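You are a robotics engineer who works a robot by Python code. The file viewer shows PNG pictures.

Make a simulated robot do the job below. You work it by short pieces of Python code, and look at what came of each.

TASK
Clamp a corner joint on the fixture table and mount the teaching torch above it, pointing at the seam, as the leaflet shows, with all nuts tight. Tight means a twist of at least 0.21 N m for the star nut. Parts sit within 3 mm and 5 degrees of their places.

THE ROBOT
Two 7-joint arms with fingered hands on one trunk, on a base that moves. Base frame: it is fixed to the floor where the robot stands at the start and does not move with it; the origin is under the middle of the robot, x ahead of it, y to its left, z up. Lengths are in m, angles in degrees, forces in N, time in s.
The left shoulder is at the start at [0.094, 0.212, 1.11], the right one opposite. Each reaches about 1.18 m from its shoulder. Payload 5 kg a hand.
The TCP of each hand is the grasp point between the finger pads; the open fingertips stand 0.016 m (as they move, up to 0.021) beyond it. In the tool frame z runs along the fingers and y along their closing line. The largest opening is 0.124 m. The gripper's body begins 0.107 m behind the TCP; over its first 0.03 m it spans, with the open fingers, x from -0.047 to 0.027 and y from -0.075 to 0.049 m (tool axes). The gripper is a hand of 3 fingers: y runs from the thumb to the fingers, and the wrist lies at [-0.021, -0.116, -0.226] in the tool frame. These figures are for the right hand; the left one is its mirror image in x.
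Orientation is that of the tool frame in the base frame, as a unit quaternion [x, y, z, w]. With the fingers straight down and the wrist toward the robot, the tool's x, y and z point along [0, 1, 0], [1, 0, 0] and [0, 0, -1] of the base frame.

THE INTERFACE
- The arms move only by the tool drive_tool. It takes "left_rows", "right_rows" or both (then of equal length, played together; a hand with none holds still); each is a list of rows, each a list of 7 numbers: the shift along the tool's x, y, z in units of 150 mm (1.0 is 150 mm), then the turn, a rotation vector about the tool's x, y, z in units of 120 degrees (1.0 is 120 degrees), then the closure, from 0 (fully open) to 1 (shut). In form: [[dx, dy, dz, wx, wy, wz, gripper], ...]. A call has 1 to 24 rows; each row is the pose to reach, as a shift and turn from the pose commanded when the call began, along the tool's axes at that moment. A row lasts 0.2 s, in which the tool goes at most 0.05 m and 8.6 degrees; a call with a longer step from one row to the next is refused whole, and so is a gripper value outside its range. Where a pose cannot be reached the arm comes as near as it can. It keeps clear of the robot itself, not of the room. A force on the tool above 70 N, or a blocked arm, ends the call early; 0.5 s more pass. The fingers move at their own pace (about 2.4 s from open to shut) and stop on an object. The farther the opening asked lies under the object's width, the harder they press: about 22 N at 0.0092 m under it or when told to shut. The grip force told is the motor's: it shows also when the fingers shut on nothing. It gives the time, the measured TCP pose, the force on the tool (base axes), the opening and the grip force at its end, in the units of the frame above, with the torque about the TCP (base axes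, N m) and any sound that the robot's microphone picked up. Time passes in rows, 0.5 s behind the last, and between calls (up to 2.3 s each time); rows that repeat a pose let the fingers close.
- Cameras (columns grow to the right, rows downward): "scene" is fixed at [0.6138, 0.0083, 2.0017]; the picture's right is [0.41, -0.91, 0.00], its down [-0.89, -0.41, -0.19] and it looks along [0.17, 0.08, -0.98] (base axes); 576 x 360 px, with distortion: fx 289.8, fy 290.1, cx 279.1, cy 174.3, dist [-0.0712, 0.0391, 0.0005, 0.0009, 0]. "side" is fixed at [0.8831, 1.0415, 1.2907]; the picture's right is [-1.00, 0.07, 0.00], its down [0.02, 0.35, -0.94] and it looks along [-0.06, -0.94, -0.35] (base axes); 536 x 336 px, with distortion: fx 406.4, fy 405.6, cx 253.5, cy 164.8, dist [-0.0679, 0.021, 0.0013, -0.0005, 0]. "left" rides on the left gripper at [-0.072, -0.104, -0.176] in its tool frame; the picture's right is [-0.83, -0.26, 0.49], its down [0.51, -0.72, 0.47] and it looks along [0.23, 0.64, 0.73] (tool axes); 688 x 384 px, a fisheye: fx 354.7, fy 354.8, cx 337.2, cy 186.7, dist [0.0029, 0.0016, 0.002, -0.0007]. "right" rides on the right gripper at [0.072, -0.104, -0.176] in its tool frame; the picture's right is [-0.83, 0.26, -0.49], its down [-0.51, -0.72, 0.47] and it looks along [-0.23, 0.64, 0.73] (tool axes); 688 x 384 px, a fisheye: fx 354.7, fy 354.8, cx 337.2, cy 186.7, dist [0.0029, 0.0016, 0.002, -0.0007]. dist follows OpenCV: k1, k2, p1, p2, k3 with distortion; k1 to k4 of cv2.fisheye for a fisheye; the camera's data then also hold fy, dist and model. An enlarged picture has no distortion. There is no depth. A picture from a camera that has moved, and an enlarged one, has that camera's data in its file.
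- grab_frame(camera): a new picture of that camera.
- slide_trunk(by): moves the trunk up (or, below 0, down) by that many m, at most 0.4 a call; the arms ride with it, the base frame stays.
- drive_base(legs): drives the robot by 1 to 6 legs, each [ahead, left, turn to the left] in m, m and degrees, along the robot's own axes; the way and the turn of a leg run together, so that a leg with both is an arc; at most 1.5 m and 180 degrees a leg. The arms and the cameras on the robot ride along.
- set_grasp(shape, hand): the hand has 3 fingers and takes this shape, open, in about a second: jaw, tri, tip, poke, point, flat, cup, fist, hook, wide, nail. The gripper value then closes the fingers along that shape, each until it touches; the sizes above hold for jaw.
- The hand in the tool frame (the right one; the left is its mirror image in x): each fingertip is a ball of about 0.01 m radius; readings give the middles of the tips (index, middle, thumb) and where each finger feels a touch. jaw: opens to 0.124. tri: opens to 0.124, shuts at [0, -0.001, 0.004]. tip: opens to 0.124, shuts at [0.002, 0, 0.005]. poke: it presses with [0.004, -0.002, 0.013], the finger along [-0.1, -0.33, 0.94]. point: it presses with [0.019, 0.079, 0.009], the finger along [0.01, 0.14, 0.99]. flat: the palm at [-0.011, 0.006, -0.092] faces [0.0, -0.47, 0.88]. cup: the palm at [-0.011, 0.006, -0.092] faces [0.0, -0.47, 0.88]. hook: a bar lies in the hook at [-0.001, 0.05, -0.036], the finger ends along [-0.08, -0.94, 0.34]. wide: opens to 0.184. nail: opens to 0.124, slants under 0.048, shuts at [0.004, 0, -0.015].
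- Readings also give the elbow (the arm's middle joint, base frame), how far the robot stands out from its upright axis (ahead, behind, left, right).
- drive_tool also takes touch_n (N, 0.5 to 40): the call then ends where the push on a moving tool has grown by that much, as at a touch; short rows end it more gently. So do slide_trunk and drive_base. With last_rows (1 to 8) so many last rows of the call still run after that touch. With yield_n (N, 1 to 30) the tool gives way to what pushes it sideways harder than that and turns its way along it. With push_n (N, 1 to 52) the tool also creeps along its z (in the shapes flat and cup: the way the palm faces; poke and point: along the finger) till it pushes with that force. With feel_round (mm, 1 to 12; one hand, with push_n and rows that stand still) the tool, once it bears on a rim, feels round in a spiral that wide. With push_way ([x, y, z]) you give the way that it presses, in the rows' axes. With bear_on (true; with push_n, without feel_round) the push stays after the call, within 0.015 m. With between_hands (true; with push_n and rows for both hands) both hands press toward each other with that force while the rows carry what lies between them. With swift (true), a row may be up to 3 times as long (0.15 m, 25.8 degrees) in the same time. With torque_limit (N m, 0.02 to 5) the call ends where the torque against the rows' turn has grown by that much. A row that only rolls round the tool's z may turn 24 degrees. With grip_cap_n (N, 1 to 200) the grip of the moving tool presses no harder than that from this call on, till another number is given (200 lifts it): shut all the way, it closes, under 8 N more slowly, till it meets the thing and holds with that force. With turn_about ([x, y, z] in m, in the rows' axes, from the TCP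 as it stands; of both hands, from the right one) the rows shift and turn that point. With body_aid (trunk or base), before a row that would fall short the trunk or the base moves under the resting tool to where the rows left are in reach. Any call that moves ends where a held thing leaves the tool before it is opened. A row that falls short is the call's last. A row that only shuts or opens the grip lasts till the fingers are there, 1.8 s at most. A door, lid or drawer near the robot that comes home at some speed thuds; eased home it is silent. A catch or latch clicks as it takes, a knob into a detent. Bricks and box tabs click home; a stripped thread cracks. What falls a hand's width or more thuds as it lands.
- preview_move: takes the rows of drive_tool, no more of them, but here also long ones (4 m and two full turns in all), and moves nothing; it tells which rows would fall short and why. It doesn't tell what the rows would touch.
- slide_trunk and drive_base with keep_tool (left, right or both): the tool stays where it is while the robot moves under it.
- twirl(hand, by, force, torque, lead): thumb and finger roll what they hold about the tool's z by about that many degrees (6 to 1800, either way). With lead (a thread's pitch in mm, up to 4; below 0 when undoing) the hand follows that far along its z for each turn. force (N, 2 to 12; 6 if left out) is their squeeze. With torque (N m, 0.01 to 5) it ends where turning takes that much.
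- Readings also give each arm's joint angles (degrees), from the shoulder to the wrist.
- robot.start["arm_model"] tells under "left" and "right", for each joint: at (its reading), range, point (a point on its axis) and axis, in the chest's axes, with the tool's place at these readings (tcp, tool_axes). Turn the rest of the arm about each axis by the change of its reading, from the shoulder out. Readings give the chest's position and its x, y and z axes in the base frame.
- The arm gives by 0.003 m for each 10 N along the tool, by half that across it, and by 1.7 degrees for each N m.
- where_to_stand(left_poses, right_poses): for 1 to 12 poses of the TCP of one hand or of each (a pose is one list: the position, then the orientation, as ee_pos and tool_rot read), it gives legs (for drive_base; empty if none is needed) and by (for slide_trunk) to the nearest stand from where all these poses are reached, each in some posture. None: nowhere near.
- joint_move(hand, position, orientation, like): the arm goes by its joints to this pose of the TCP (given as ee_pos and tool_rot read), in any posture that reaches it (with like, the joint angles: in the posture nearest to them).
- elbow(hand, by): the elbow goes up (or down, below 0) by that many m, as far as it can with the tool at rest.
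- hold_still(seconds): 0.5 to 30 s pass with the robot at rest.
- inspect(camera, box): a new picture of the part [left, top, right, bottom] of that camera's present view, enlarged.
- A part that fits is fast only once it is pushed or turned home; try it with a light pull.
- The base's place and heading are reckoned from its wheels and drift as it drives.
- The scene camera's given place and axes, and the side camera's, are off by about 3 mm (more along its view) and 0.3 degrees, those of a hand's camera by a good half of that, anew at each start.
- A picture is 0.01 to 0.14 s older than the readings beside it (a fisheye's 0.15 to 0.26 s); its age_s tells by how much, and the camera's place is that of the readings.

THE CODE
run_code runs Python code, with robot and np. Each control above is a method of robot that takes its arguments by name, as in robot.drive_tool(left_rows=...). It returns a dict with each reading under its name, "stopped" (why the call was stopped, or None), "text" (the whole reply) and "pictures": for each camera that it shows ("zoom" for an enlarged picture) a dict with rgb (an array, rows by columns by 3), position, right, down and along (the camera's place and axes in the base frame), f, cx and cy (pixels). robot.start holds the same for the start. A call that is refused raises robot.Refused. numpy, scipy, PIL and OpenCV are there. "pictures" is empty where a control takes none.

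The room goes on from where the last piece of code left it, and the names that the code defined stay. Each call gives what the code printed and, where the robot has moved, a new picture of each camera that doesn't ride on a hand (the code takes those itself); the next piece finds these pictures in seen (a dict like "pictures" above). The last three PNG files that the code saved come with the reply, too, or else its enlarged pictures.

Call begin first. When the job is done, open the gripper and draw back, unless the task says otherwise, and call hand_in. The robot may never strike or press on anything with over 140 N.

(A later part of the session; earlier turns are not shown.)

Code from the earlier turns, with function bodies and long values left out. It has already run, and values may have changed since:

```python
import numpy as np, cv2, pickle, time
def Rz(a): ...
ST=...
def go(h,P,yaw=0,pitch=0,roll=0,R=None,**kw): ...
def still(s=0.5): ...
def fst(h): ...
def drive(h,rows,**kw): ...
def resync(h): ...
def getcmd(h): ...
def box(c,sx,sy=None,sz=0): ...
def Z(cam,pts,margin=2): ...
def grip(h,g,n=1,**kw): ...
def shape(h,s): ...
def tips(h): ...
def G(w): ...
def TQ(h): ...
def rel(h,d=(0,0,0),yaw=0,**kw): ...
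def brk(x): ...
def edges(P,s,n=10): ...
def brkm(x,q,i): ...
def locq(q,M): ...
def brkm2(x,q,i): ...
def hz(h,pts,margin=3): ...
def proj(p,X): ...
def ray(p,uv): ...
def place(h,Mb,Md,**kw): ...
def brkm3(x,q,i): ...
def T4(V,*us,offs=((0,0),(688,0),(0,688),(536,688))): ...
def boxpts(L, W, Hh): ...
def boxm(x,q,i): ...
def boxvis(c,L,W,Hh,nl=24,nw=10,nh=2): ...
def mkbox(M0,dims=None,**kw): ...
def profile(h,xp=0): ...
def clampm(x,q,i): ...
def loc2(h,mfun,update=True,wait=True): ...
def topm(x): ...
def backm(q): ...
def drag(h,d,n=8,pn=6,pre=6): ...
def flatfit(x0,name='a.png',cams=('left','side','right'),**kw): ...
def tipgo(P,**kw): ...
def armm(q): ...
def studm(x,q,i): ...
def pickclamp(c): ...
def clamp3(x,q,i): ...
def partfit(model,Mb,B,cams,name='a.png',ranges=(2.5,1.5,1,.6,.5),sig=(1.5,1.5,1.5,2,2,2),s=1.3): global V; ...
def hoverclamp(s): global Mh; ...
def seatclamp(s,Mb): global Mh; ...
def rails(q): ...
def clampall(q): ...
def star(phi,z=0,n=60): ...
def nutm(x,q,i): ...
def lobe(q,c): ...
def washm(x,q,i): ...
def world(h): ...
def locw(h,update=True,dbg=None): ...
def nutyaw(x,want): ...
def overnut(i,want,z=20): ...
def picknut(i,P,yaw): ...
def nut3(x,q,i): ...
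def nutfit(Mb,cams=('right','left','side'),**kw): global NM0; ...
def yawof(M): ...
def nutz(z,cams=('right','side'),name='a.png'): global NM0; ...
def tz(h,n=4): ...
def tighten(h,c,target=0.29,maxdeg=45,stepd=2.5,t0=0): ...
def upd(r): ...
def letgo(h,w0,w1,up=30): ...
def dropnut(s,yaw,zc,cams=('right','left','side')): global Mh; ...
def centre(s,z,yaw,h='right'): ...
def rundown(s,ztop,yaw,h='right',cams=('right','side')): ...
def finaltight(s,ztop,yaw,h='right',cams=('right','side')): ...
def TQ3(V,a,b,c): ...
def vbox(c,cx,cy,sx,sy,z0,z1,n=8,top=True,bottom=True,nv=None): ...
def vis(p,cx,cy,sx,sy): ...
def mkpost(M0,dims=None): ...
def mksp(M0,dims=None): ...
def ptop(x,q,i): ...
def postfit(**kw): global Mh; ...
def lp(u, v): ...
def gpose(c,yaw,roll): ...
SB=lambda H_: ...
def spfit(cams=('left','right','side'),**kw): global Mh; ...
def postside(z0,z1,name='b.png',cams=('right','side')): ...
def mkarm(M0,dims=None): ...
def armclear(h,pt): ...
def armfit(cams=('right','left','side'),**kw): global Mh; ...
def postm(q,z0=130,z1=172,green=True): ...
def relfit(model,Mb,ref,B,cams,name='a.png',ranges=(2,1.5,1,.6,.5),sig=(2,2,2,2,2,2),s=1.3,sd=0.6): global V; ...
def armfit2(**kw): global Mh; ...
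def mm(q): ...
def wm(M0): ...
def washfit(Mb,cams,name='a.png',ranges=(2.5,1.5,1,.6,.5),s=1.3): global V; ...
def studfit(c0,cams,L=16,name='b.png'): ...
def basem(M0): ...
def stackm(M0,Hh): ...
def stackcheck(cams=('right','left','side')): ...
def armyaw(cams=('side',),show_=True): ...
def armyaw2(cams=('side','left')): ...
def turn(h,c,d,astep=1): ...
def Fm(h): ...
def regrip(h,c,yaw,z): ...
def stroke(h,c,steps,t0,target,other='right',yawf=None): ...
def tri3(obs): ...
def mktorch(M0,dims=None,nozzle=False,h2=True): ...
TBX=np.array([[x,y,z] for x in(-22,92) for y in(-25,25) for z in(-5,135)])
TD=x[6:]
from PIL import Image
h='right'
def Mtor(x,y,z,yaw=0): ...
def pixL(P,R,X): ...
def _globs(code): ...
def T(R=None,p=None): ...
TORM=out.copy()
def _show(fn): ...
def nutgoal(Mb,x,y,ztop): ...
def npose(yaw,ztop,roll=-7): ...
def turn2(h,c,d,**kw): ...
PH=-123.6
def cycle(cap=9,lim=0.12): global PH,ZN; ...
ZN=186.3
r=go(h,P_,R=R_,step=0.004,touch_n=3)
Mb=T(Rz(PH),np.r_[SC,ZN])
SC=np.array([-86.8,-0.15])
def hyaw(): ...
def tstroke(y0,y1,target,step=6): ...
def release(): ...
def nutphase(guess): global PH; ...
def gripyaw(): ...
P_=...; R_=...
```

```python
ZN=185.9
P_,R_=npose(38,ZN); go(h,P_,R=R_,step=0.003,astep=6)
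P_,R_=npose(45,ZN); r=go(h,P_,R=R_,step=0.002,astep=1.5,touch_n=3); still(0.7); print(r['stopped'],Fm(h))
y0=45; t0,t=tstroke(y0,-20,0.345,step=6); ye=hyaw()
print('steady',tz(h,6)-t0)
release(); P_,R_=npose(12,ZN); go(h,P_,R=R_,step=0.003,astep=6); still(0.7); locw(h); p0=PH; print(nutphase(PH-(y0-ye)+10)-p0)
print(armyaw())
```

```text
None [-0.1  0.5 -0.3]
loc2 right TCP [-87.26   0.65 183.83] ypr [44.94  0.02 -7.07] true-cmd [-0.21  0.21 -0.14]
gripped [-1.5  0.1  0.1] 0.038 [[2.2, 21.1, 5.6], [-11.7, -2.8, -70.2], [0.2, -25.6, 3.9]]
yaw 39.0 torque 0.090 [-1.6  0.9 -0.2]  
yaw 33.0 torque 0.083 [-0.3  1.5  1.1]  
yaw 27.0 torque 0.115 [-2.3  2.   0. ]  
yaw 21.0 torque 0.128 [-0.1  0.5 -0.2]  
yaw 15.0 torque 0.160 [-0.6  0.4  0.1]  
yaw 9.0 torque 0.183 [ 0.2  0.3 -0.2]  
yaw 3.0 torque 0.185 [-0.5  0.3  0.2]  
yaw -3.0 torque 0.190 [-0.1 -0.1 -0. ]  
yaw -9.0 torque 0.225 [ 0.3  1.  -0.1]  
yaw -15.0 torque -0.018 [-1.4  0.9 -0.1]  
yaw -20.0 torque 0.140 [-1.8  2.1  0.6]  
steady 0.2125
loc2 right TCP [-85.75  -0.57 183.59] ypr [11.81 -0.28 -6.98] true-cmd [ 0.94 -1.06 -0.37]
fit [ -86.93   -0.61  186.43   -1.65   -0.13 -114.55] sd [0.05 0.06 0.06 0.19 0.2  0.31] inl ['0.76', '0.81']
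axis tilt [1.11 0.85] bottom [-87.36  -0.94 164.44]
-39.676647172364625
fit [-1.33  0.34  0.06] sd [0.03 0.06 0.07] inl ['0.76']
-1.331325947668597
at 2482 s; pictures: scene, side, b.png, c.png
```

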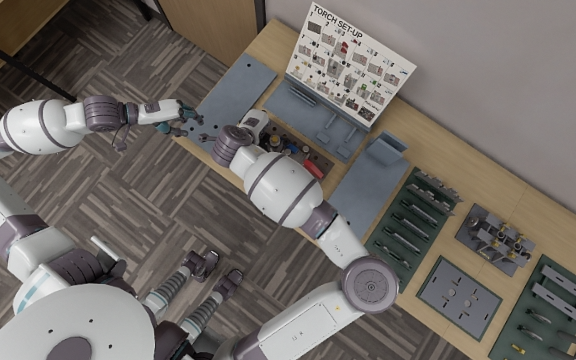

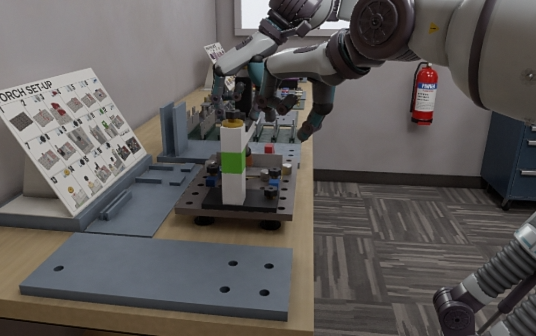

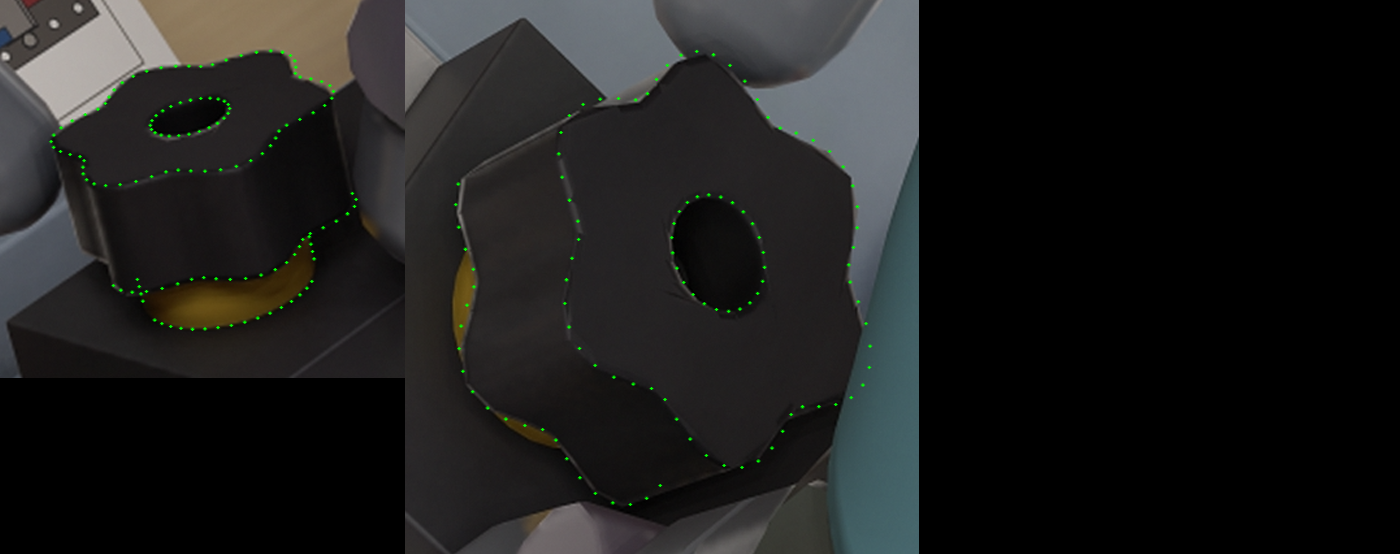

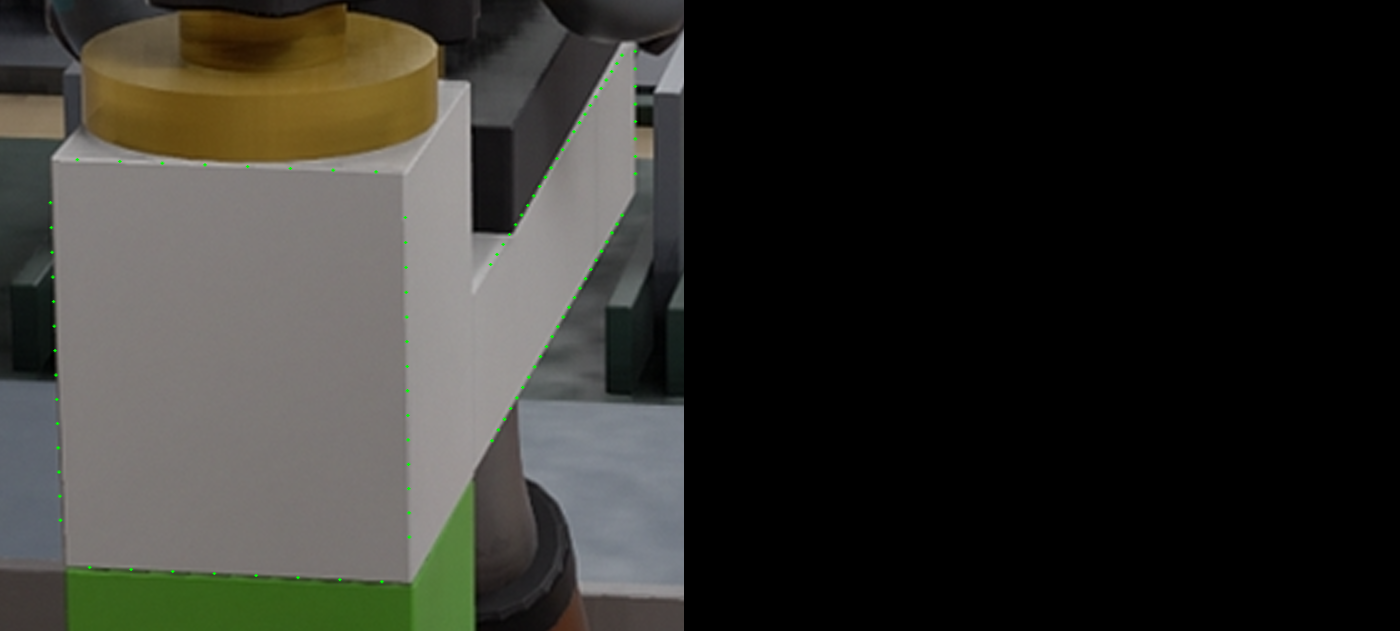

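```python
SC=np.array([-86.9,-0.5]); ZN=185.7
P_,R_=npose(-18,ZN); go(h,P_,R=R_,step=0.003,astep=6)
P_,R_=npose(-32,ZN); r=go(h,P_,R=R_,step=0.002,astep=1,touch_n=2.5); still(0.7); print(r['stopped'],Fm(h),hyaw())
r=robot.grab_frame(camera='left'); Image.fromarray(r['pictures']['left']['rgb']).resize((1376,768)).save('a.png')
pz=Z('side',box((-70,10,225),50,60,60)); Image.fromarray(pz['rgb']).resize((1072,664)).save('c.png')
P_,R_=npose(8,ZN); go(h,P_,R=R_,step=0.003,astep=6); still(0.7); locw(h); go(h,P_,R=R_,step=0.002)
t0=tz(h,4)
grip(h,1,4,grip_cap_n=200); still(0.5); fst(h); print(Fm(h),round(tz(h,2)-t0,3),tips(h),ST.get('right_touch'))
```

```text
None [ 0.1 -0.3  0. ] -32.00000000000001
loc2 right TCP [-86.6    0.16 183.46] ypr [ 7.85 -0.22 -6.8 ] true-cmd [ 0.14  0.03 -0.3 ]
r t 2495.2 P [-86.6  -1.  182.9] ypr [ 8.45  0.1  -7.38] F [-0.2  0.1 -0.1] T [-0.04  0.    0.07] w 0.0265 gf 22.3
[-0.2 -0.3  0.1] 0.08 [[2.1, 20.8, 4.6], [-11.7, -3.8, -71.0], [0.3, -23.4, 2.8]] [[0.0, 0.0144, 0.0049], None, [0.0011, -0.0176, 0.0031]]
at 2496 s; pictures: scene, side, a.png, c.png
```

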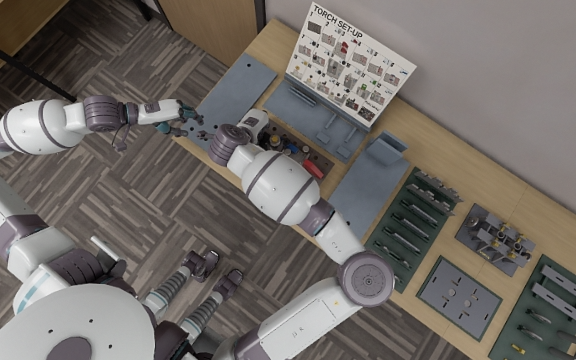

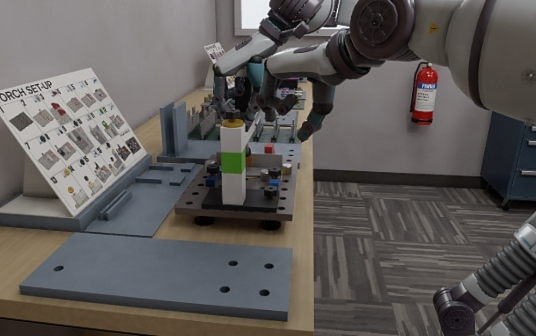

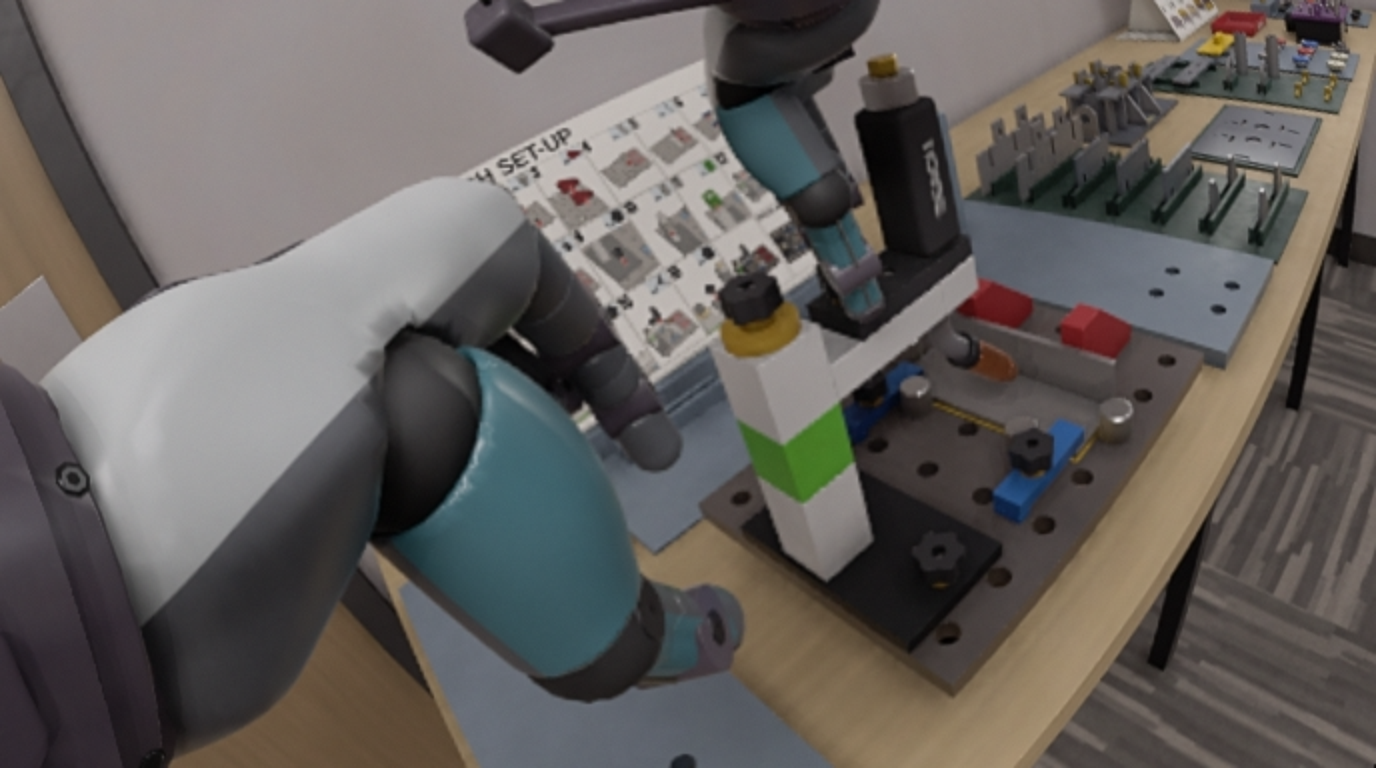

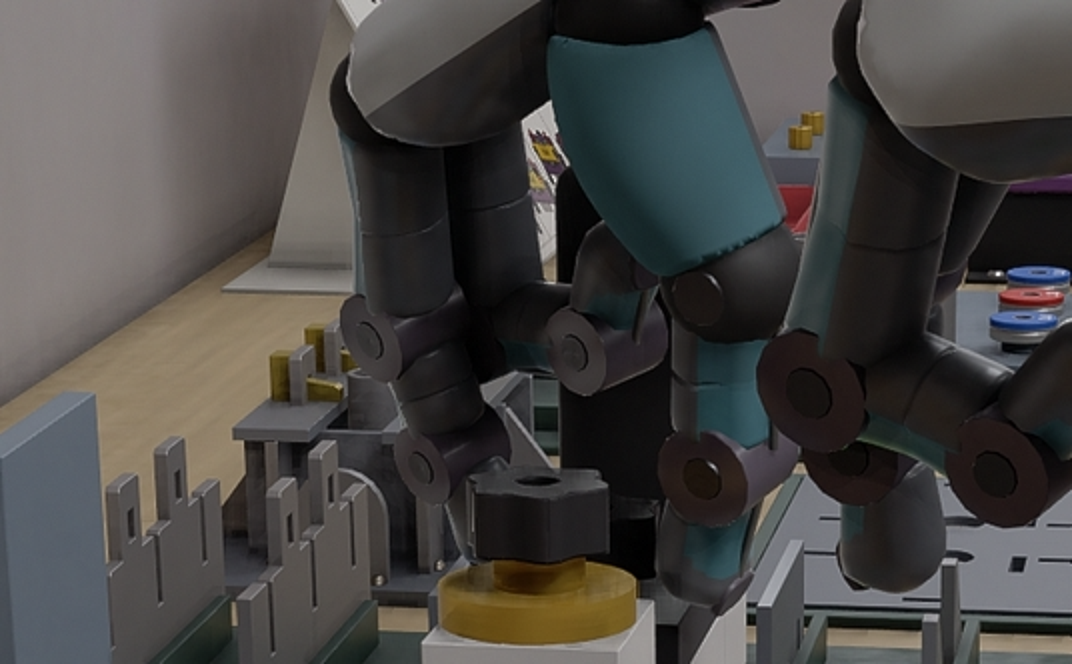

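```python
def steps(y1,target,step=5):
    t=0
    while hyaw()>y1+0.5:
        r=turn2(h,SC,-min(step,hyaw()-y1),astep=2); t=tz(h,4)-t0; f=Fm(h)
        print('yaw %.1f torque %.3f'%(hyaw(),t),f,'gf',ST['right_grasp_force'],'w',ST['right_grip_width'],[tips(h)[0],tips(h)[2]],r['stopped'] or '', r.get('sound',''))
        if r['stopped'] or t>target: break
        if np.hypot(*f[:2])>2.0: rel(h,(0.15*f[0],0.15*f[1],0),step=0.001)
    return t
t=steps(-32,0.345); ye=hyaw(); print('steady',tz(h,6)-t0)
release(); P_,R_=npose(12,ZN); go(h,P_,R=R_,step=0.003,astep=6); still(0.7); locw(h); p0=PH; print(nutphase(PH-(8-ye)+15)-p0)
print(armyaw())
```

```text
yaw 3.0 torque 0.210 [0.4 0.1 0. ] gf 22.2 w 0.0266 [[1.6, 20.6, 4.5], [-0.7, -24.4, 2.7]]  
yaw -2.0 torque 0.273 [ 0.8 -0.1 -0.2] gf 21.8 w 0.026 [[1.6, 20.6, 4.5], [-0.4, -24.3, 2.7]]  
yaw -7.0 torque 0.280 [ 0.1  0.2 -0.2] gf 22.2 w 0.0259 [[1.6, 20.6, 4.5], [-0.4, -24.3, 2.7]]  
yaw -12.0 torque 0.160 [-3.7  0.9  0. ] gf 22.2 w 0.0255 [[1.6, 20.6, 4.5], [2.9, -23.5, 3.0]]  
yaw -17.0 torque 0.115 [-4.2  0.8  0.1] gf 22.9 w 0.0256 [[1.6, 20.6, 4.5], [1.1, -22.8, 2.6]]  
yaw -22.0 torque 0.140 [-3.   1.2  0. ] gf 22.1 w 0.0252 [[2.9, 19.7, 5.3], [-0.8, -22.7, 2.9]]  
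yaw -27.0 torque 0.273 [-0.7  0.9  0.1] gf 22.1 w 0.0245 [[2.9, 19.7, 5.3], [-0.8, -22.7, 2.9]]  
yaw -32.0 torque 0.325 [ 0.5 -0.1 -0.5] gf 21.9 w 0.0245 [[1.4, 19.9, 5.5], [0.9, -23.7, 3.4]]  
steady 0.31
loc2 right TCP [-84.55  -1.05 183.31] ypr [11.62 -0.35 -7.13] true-cmd [ 2.23 -1.19 -0.46]
fit [ -86.92   -0.94  186.46   -1.78    0.28 -126.07] sd [0.05 0.06 0.06 0.19 0.2  0.26] inl ['0.77', '0.81']
axis tilt [1.38 0.45] bottom [-87.45  -1.12 164.47]
-11.514630470507171
fit [-1.41  0.33  0.05] sd [0.03 0.06 0.07] inl ['0.76']
-1.4097501907135244
at 2531 s; pictures: scene, side, b.png, c.png
```

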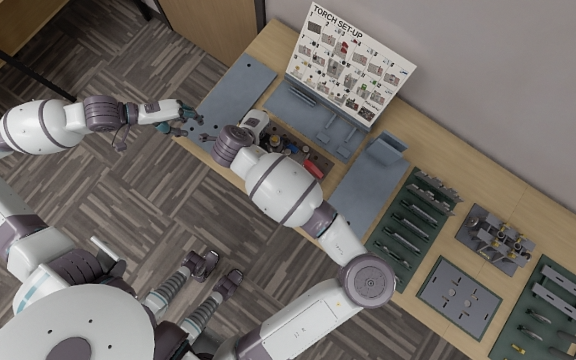

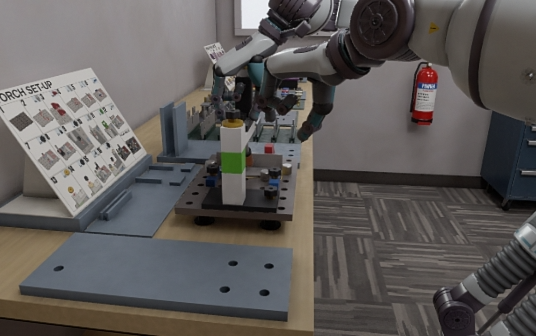

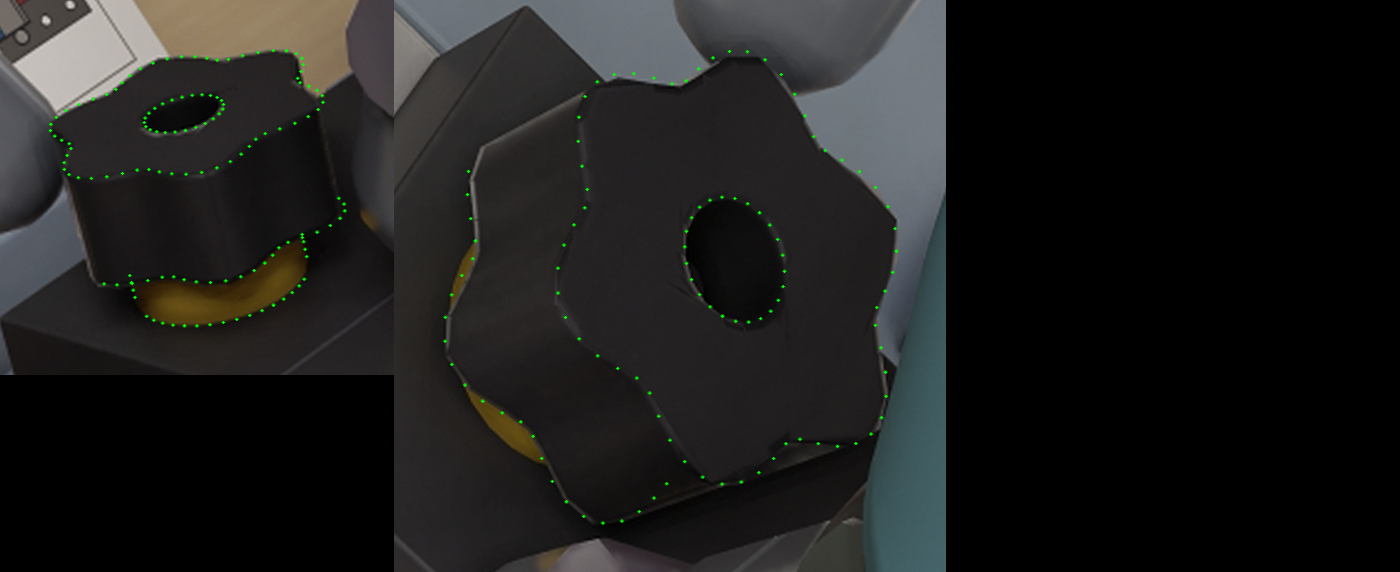

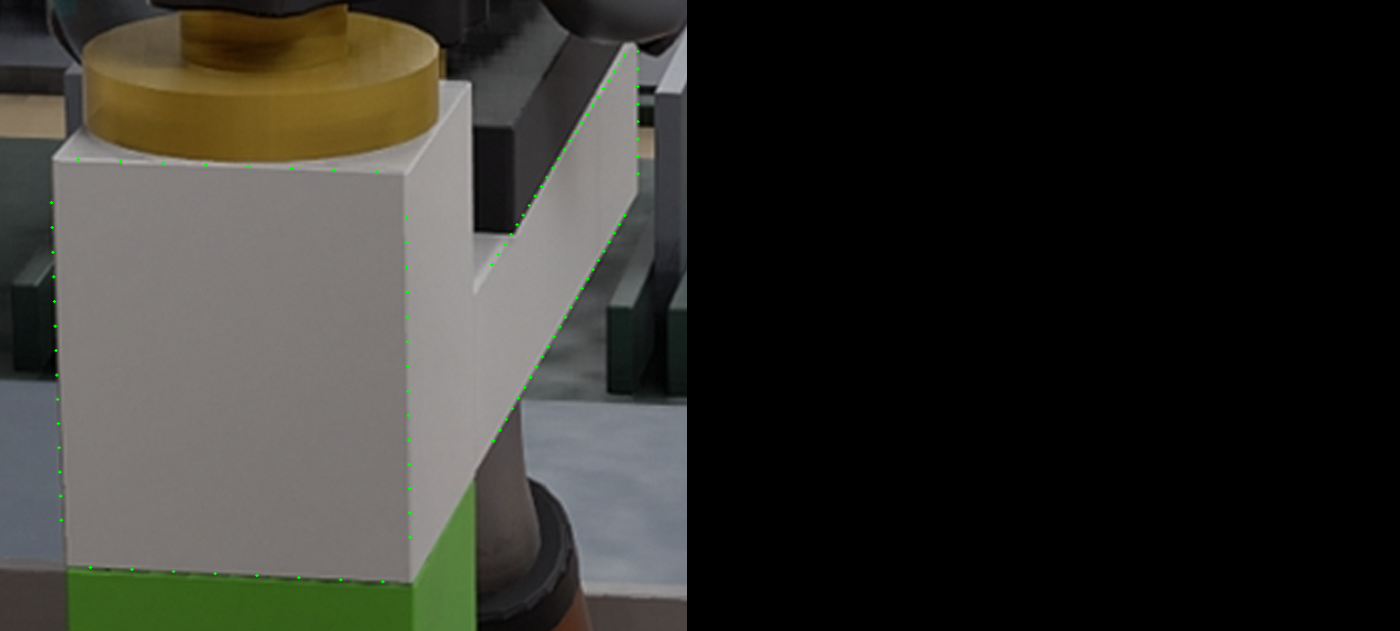

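```python
SC=np.array([-87.0,-0.9])
y0=27
P_,R_=npose(y0,ZN); go(h,P_,R=R_,step=0.003,astep=6); still(0.7); locw(h); go(h,P_,R=R_,step=0.002)
t0=tz(h,6)
grip(h,1,4,grip_cap_n=200); still(0.5); fst(h); print(Fm(h),round(tz(h,2)-t0,3),tips(h),ST.get('right_touch'))
t=steps(-12,0.355,step=4); ye=hyaw(); print('steady',tz(h,8)-t0)
release(); print('free',tz(h,6)-t0); P_,R_=npose(12,ZN); go(h,P_,R=R_,step=0.003,astep=6); still(0.7); locw(h); p0=PH; print(nutphase(PH-max(0,(y0-ye)-15))-p0)
print(armyaw())
```

```text
loc2 right TCP [-86.41   0.81 183.69] ypr [27.29  0.11 -6.7 ] true-cmd [ 0.65  1.06 -0.07]
r t 2539.9 P [-86.8  -0.6 184.4] ypr [26.94  0.18 -7.06] F [1.4 2.6 0.3] T [ 0.08  0.02 -0.15] w 0.024 gf 22.2
[0.9 2.6 0.5] -0.14 [[3.1, 21.3, 4.7], [-12.8, -2.7, -71.0], [1.2, -23.0, 2.4]] [[0.0037, 0.0149, 0.0043], None, [0.0003, -0.0165, 0.003]]
yaw 23.0 torque -0.005 [-0.2  1.3  0.1] gf 22.0 w 0.0221 [[3.1, 21.3, 4.7], [0.1, -22.6, 2.5]]  
yaw 19.0 torque 0.145 [-2.1  1.9 -0. ] gf 22.2 w 0.022 [[1.9, 20.1, 4.9], [-1.0, -23.2, 3.5]]  
yaw 15.0 torque 0.268 [-0.6 -0.1  0. ] gf 21.7 w 0.022 [[1.9, 20.1, 4.9], [-0.5, -23.9, 3.1]]  
yaw 11.0 torque 0.320 [ 0.7  0.3 -0. ] gf 21.8 w 0.023 [[1.9, 20.1, 4.9], [-0.9, -23.2, 2.5]]  
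yaw 7.0 torque 0.355 [0.1 0.7 0.2] gf 21.9 w 0.023 [[1.9, 20.1, 4.9], [-0.9, -23.2, 2.5]]  
yaw 3.0 torque 0.347 [-0.1  0.3 -0. ] gf 21.9 w 0.023 [[1.9, 20.1, 4.9], [-0.9, -23.2, 2.5]]  
yaw -1.0 torque 0.372 [-0.  -0.1  0.2] gf 21.5 w 0.023 [[1.9, 20.1, 4.9], [-0.9, -23.2, 2.5]]  
steady 0.38
free -0.005
loc2 right TCP [-86.71  -0.32 183.91] ypr [11.74 -0.03 -6.76] true-cmd [ 0.17 -0.06  0.14]
fit [ -86.76   -0.57  186.28   -1.86   -0.09 -137.03] sd [0.05 0.05 0.05 0.18 0.2  0.26] inl ['0.76', '0.79']
axis tilt [1.32 0.6 ] bottom [-87.27  -0.8  164.28]
-10.970073477652562
fit [-1.41  0.3   0.06] sd [0.04 0.07 0.06] inl ['0.76']
-1.413902855325162
at 2574 s; pictures: scene, side, b.png, c.png
```

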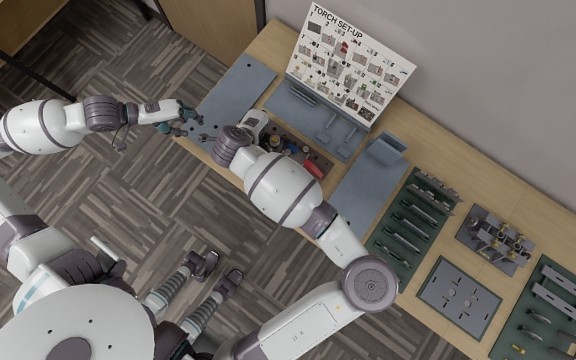

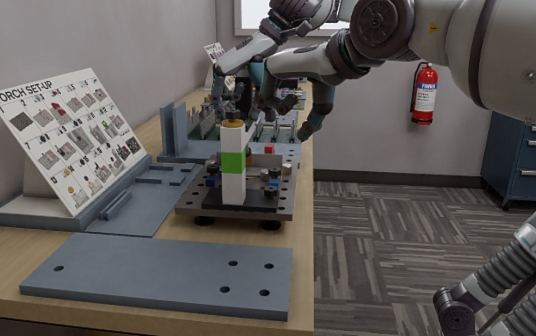

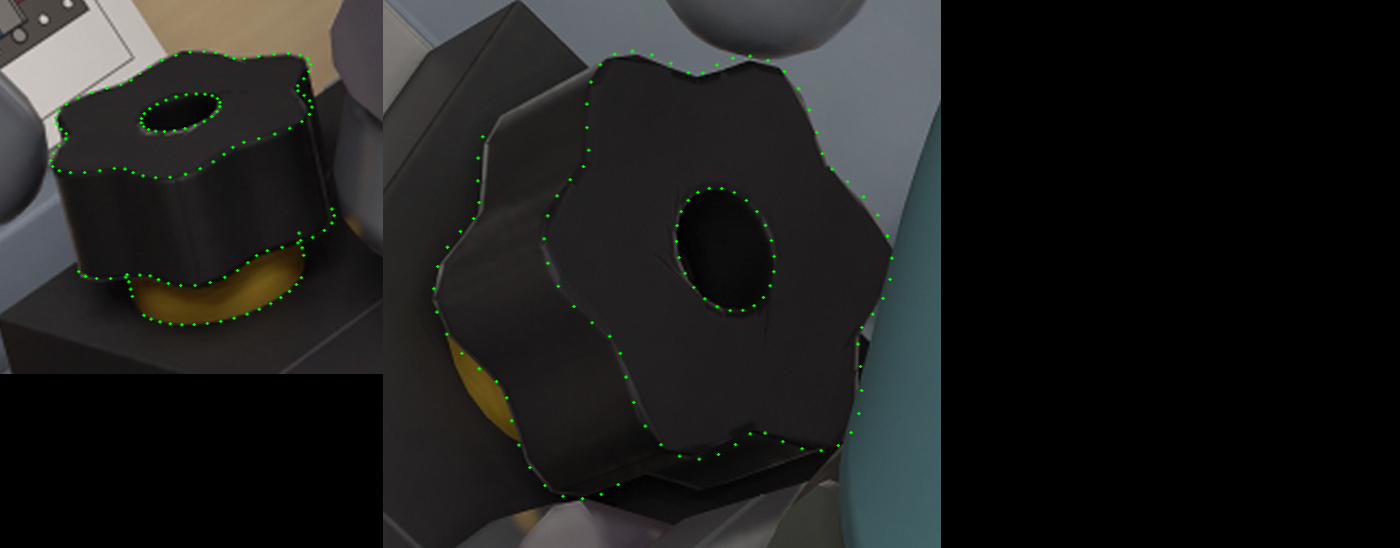

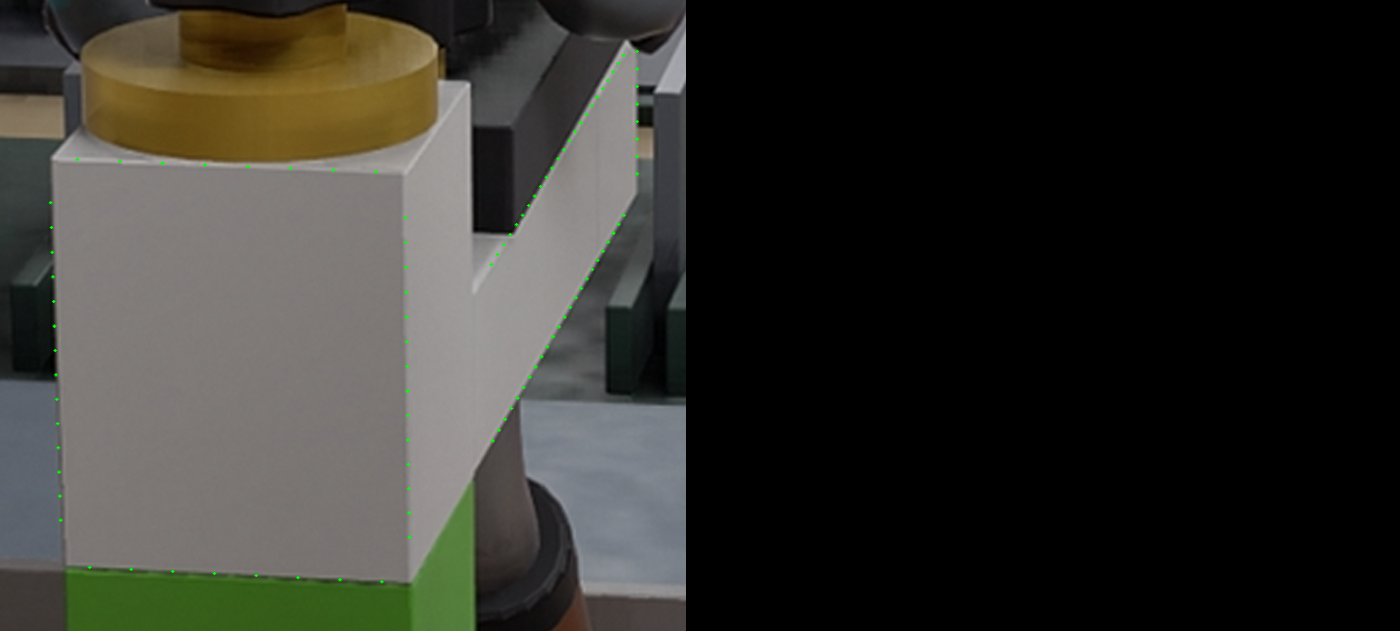

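```python
r=rel(h,(-4,0,55),step=0.008,touch_n=3); print(r['stopped'])
r=go('left',(-320,-120,225),-25,20,-15)
SCT=SC.copy(); PHT=PH
SC=np.array([-149.6,0.4]); ZN=206.8
P_,R_=npose(12,ZN,0); go(h,P_+[0,0,35],R=R_,step=0.012); still(0.7); locw(h); locw('left')
best=None
for g_ in (0,20,40):
    nf=nutfit(T(Rz(g_),np.r_[SC,ZN]),['left','right'],name='b%d.png'%g_)
am=partfit(mktorch(TORM,TD),TORM,TBX,['left','side'],name='c.png')
```

```text
None
loc2 right TCP [-148.82    0.67  239.34] ypr [12.12 -0.14  0.11] true-cmd [ 0.12 -0.48 -0.46]
loc2 left TCP [-319.9  -119.46  224.83] ypr [-24.95  20.06 -15.09] true-cmd [ 0.1   0.54 -0.17]
fit [-149.47    1.62  206.39   -1.     -0.73   16.9 ] sd [0.05 0.06 0.05 0.18 0.18 0.32] inl ['0.73', '0.61']
axis tilt [-0.86  0.88] bottom [-149.14    1.28  184.39]
fit [-149.49    1.49  206.53   -1.08    0.58   17.64] sd [0.04 0.05 0.05 0.16 0.18 0.27] inl ['0.76', '0.61']
axis tilt [0.4  1.15] bottom [-149.65    1.04  184.53]
fit [-149.54    1.65  206.48   -1.37   -0.05   19.94] sd [0.04 0.06 0.05 0.16 0.19 0.28] inl ['0.66', '0.74']
axis tilt [-0.29  1.34] bottom [-149.43    1.14  184.48]
fit [-87.63  -1.8  151.1   -0.12  -0.02  -0.57] sd [0.13 0.09 0.07 0.06 0.08 0.09] inl ['0.66', '0.51']
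at 2581 s; pictures: scene, side, b20.png, b40.png, c.png
```

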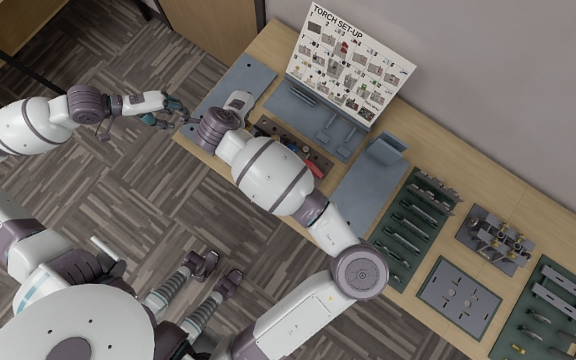

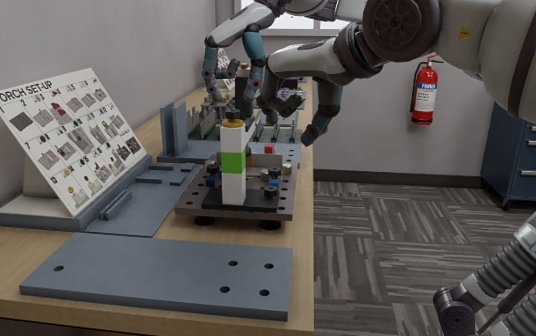

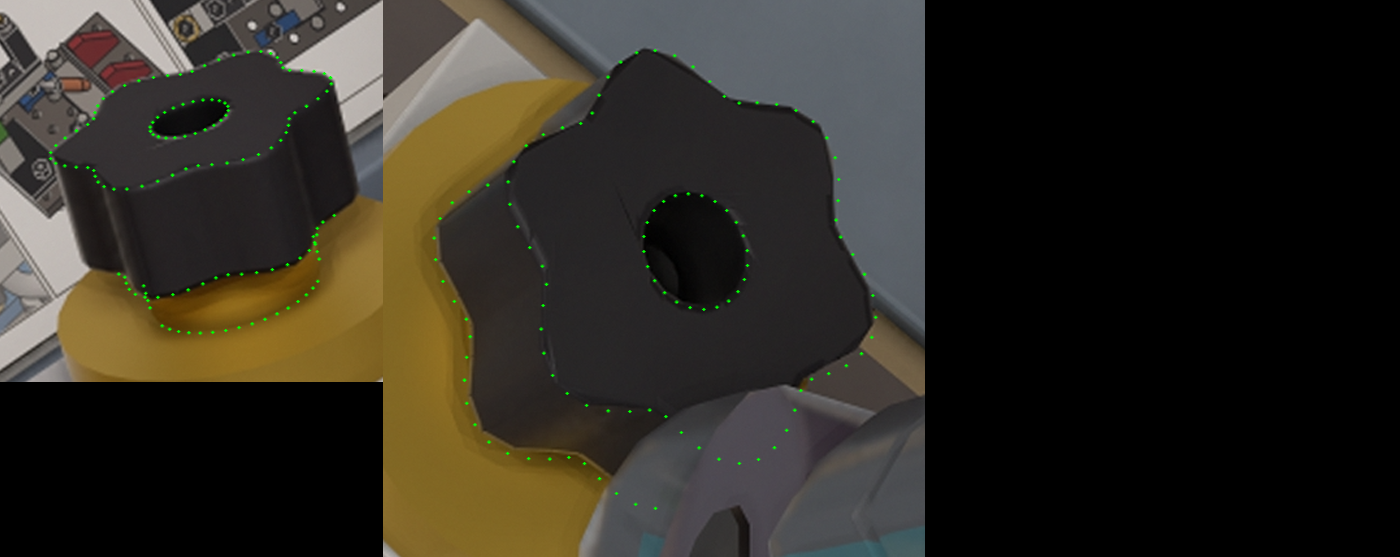

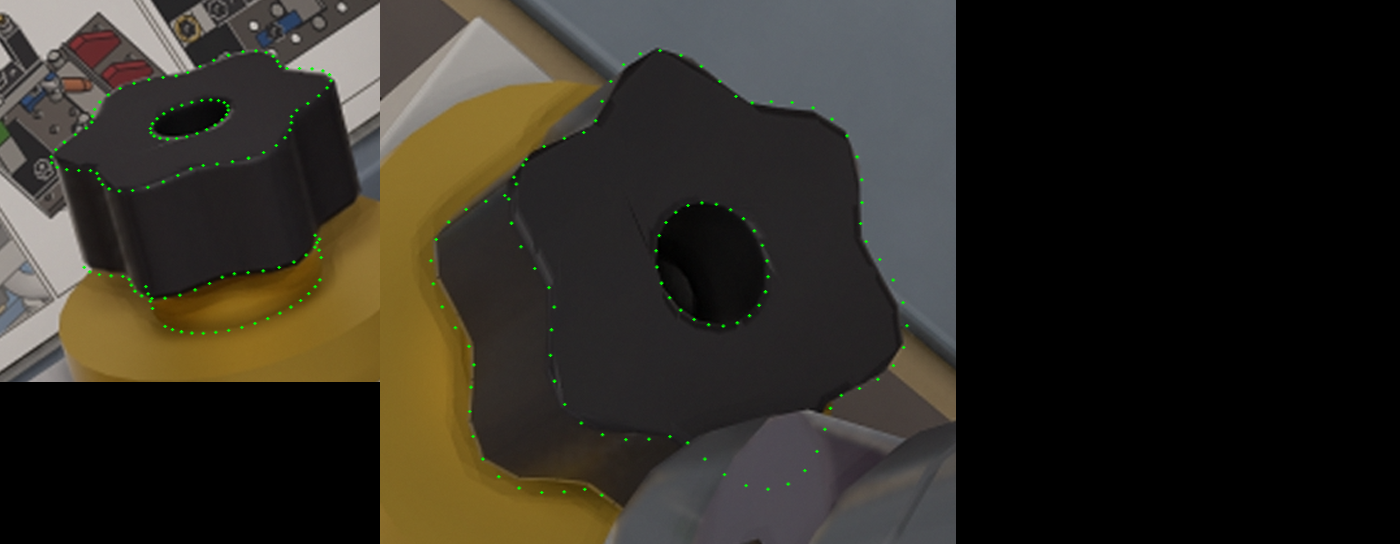

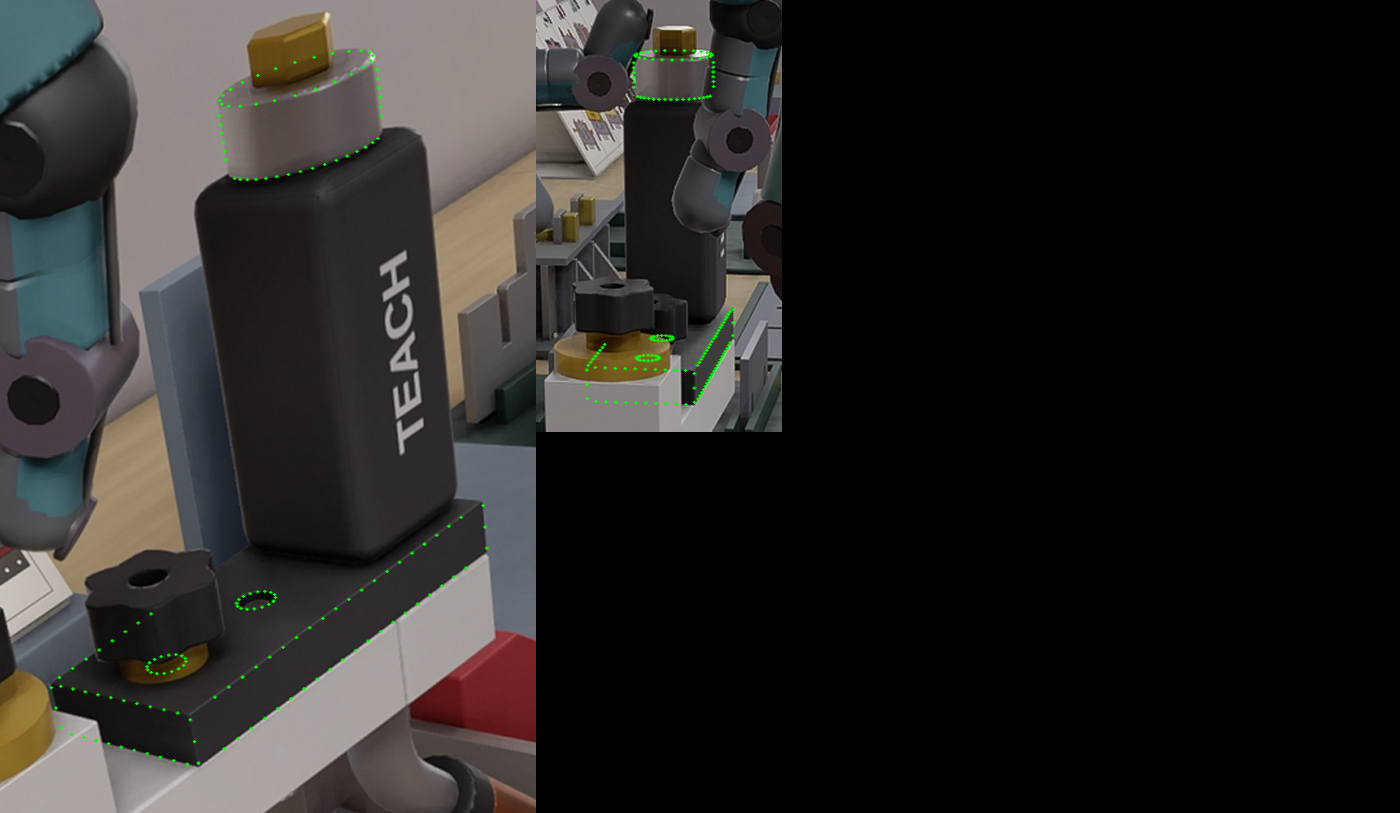

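```python
SC=np.array([-149.5,1.2]); ZN=206.4; PH=18.0
y0=44
P_,R_=npose(y0,ZN,0); go(h,P_+[0,0,30],R=R_,step=0.004,astep=6)
r=go(h,P_,R=R_,step=0.003,touch_n=3); print(r['stopped']); still(0.7); locw(h); go(h,P_,R=R_,step=0.002)
p0=nutphase(18); 
t0=tz(h,6)
grip(h,1,4,grip_cap_n=200); still(0.5); fst(h); print(Fm(h),round(tz(h,2)-t0,3),tips(h),ST.get('right_touch'))
t=steps(14,0.33,step=3); ye=hyaw(); print('steady',tz(h,8)-t0)
release(); print('free',tz(h,6)-t0); go(h,P_,R=R_,step=0.003,astep=6); still(0.7); locw(h); print(nutphase(p0-2)-p0)
print(armyaw())
```

```text
None
loc2 right TCP [-149.01    2.84  205.05] ypr [44.13  0.14  0.08] true-cmd [0.34 0.66 0.65]
fit [-149.31    1.83  206.8    -1.16    0.14   17.43] sd [0.04 0.05 0.05 0.15 0.2  0.29] inl ['0.75', '0.78']
axis tilt [-0.04  1.16] bottom [-149.3     1.38  184.81]
r t 2592.6 P [-150.     2.1  203.6] ypr [44.16  0.31 -0.09] F [ 1.  -0.8 -1.1] T [ 0.03 -0.   -0.09] w 0.0265 gf 22.1
[ 0.5 -0.1 -0.2] -0.062 [[1.7, 19.8, 5.0], [-11.6, -2.4, -72.1], [0.1, -23.1, 2.9]] [[0.0029, 0.0145, 0.0055], None, [-0.0001, -0.017, 0.0033]]
yaw 41.0 torque 0.008 [-0.1 -0.8  0.1] gf 22.1 w 0.026 [[1.7, 19.8, 5.0], [-0.1, -22.5, 3.5]]  
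yaw 38.0 torque 0.143 [-1.2 -1.5  0.1] gf 22.0 w 0.0262 [[3.1, 20.1, 5.3], [0.3, -23.0, 2.6]]  
yaw 35.0 torque 0.198 [-0.7 -0.2  0.1] gf 22.2 w 0.024 [[3.1, 20.1, 5.3], [0.3, -23.0, 2.6]]  
yaw 32.0 torque 0.333 [-0.6  0.5  2.1] gf 21.7 w 0.024 [[2.3, 20.1, 5.0], [0.3, -23.0, 2.6]]  
steady 0.33708333333333335
free -0.023333333333333334
loc2 right TCP [-148.78    1.89  204.8 ] ypr [44.07 -0.13  0.09] true-cmd [ 0.56 -0.3   0.4 ]
fit [-149.35    1.38  206.92   -0.82    0.86   15.19] sd [0.03 0.05 0.04 0.17 0.19 0.31] inl ['0.78', '0.67']
axis tilt [0.74 0.92] bottom [-149.63    1.02  184.93]
-2.239352691726145
fit [-1.43  0.35  0.04] sd [0.04 0.07 0.06] inl ['0.77']
-1.4290379480488966
at 2618 s; pictures: scene, side, b.png, c.png
```

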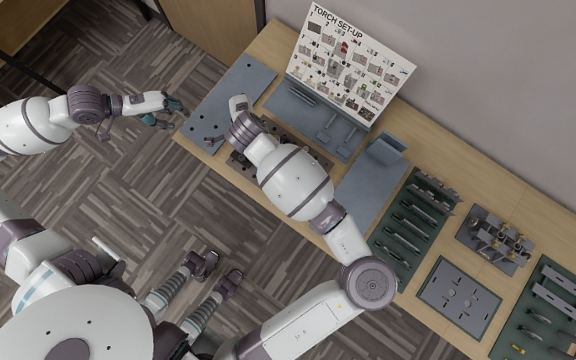

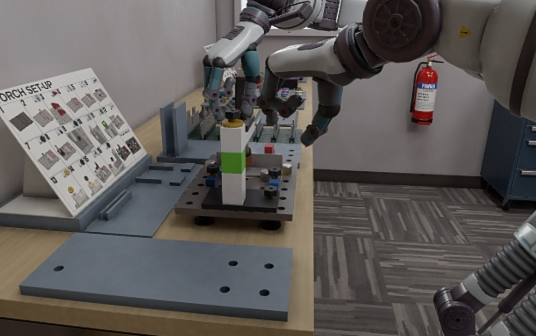

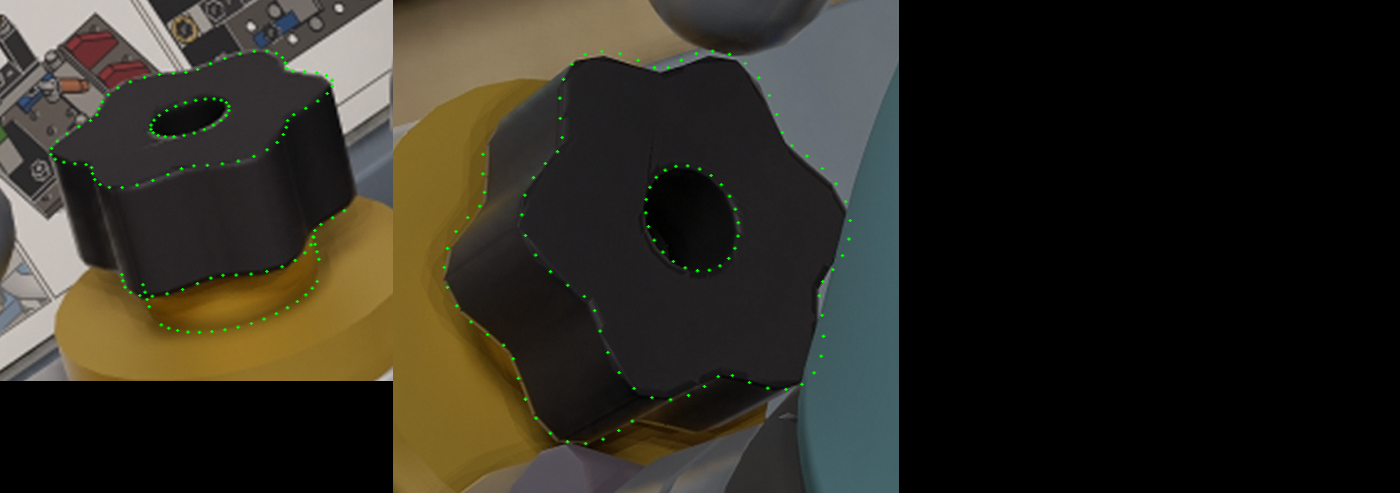

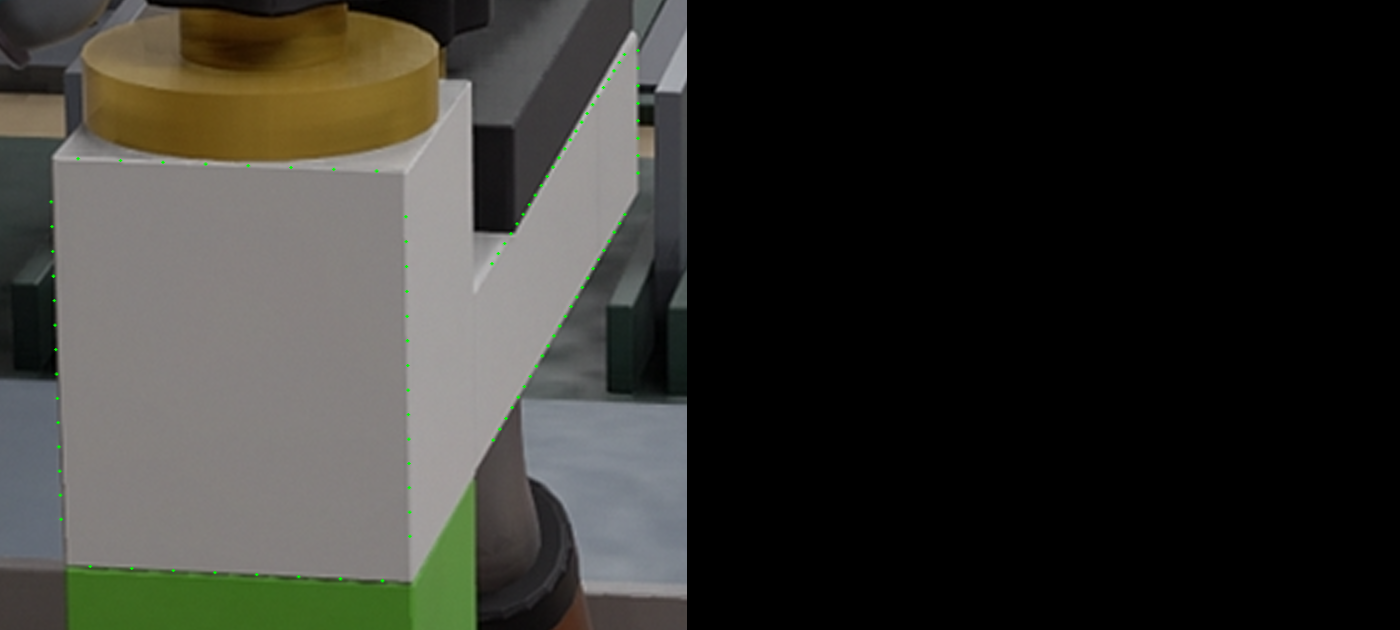

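```python
r=rel(h,(0,0,40),step=0.008,touch_n=3); print(r['stopped'])
r=rel(h,(0,0,110),step=0.02)
r=go(h,(0,0,370),20,0,15); 
TORM2=partfit(mktorch(TORM,TD),TORM,TBX,['left','side'],name='c.png')
Pg,Rg=gpose((TORM2@[68,0,55,1])[:3],0,40)
r=go(h,Pg+Rg@[0,0,-170],R=Rg); print(r['stopped'])
shape(h,'tri'); grip(h,G(56),2)
r=go(h,Pg+Rg@[0,0,-60],R=Rg,step=0.012); still(0.5); fst(h); locw(h)
r=go(h,Pg,R=Rg,step=0.004,touch_n=3); print(r['stopped']); still(0.7); fst(h); print(Fm(h),tips(h))
pz=Z('left',box((-19,0,210),60,50,70)); Image.fromarray(pz['rgb']).save('a.png')
pz=Z('side',box((-19,0,210),60,60,70)); Image.fromarray(pz['rgb']).resize((1072,664)).save('b.png')
print(armyaw())
```

```text
None
fit [-88.45  -2.03 151.77  -0.12   0.06  -0.53] sd [0.15 0.1  0.09 0.06 0.08 0.1 ] inl ['0.68', '0.57']
None
r t 2633.1 P [ 20.2  -2.3 257.6] ypr [ 0.17 -0.06 39.88] F [0.1 0.1 0. ] T [ 0.02 -0.01  0.03] w 0.0554 gf 0.1
loc2 right TCP [ 20.45  -2.34 255.85] ypr [ 0.07 -0.08 39.96] true-cmd [-0.62 -0.6  -0.26]
None
r t 2637.7 P [-17.9  -1.  209.5] ypr [ 0.17 -0.06 39.88] F [ 0.1 -0.7  0.9] T [-0.01 -0.02 -0.04] w 0.0554 gf 0.0
[0.1 0.2 0.2] [[13.0, 37.6, 5.5], [-12.0, 36.3, 5.1], [-0.4, -39.1, 3.8]]
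fit [-1.42  0.32  0.05] sd [0.03 0.06 0.06] inl ['0.78']
-1.4173210357202073
at 2638 s; pictures: scene, side, a.png, b.png, c.png
```

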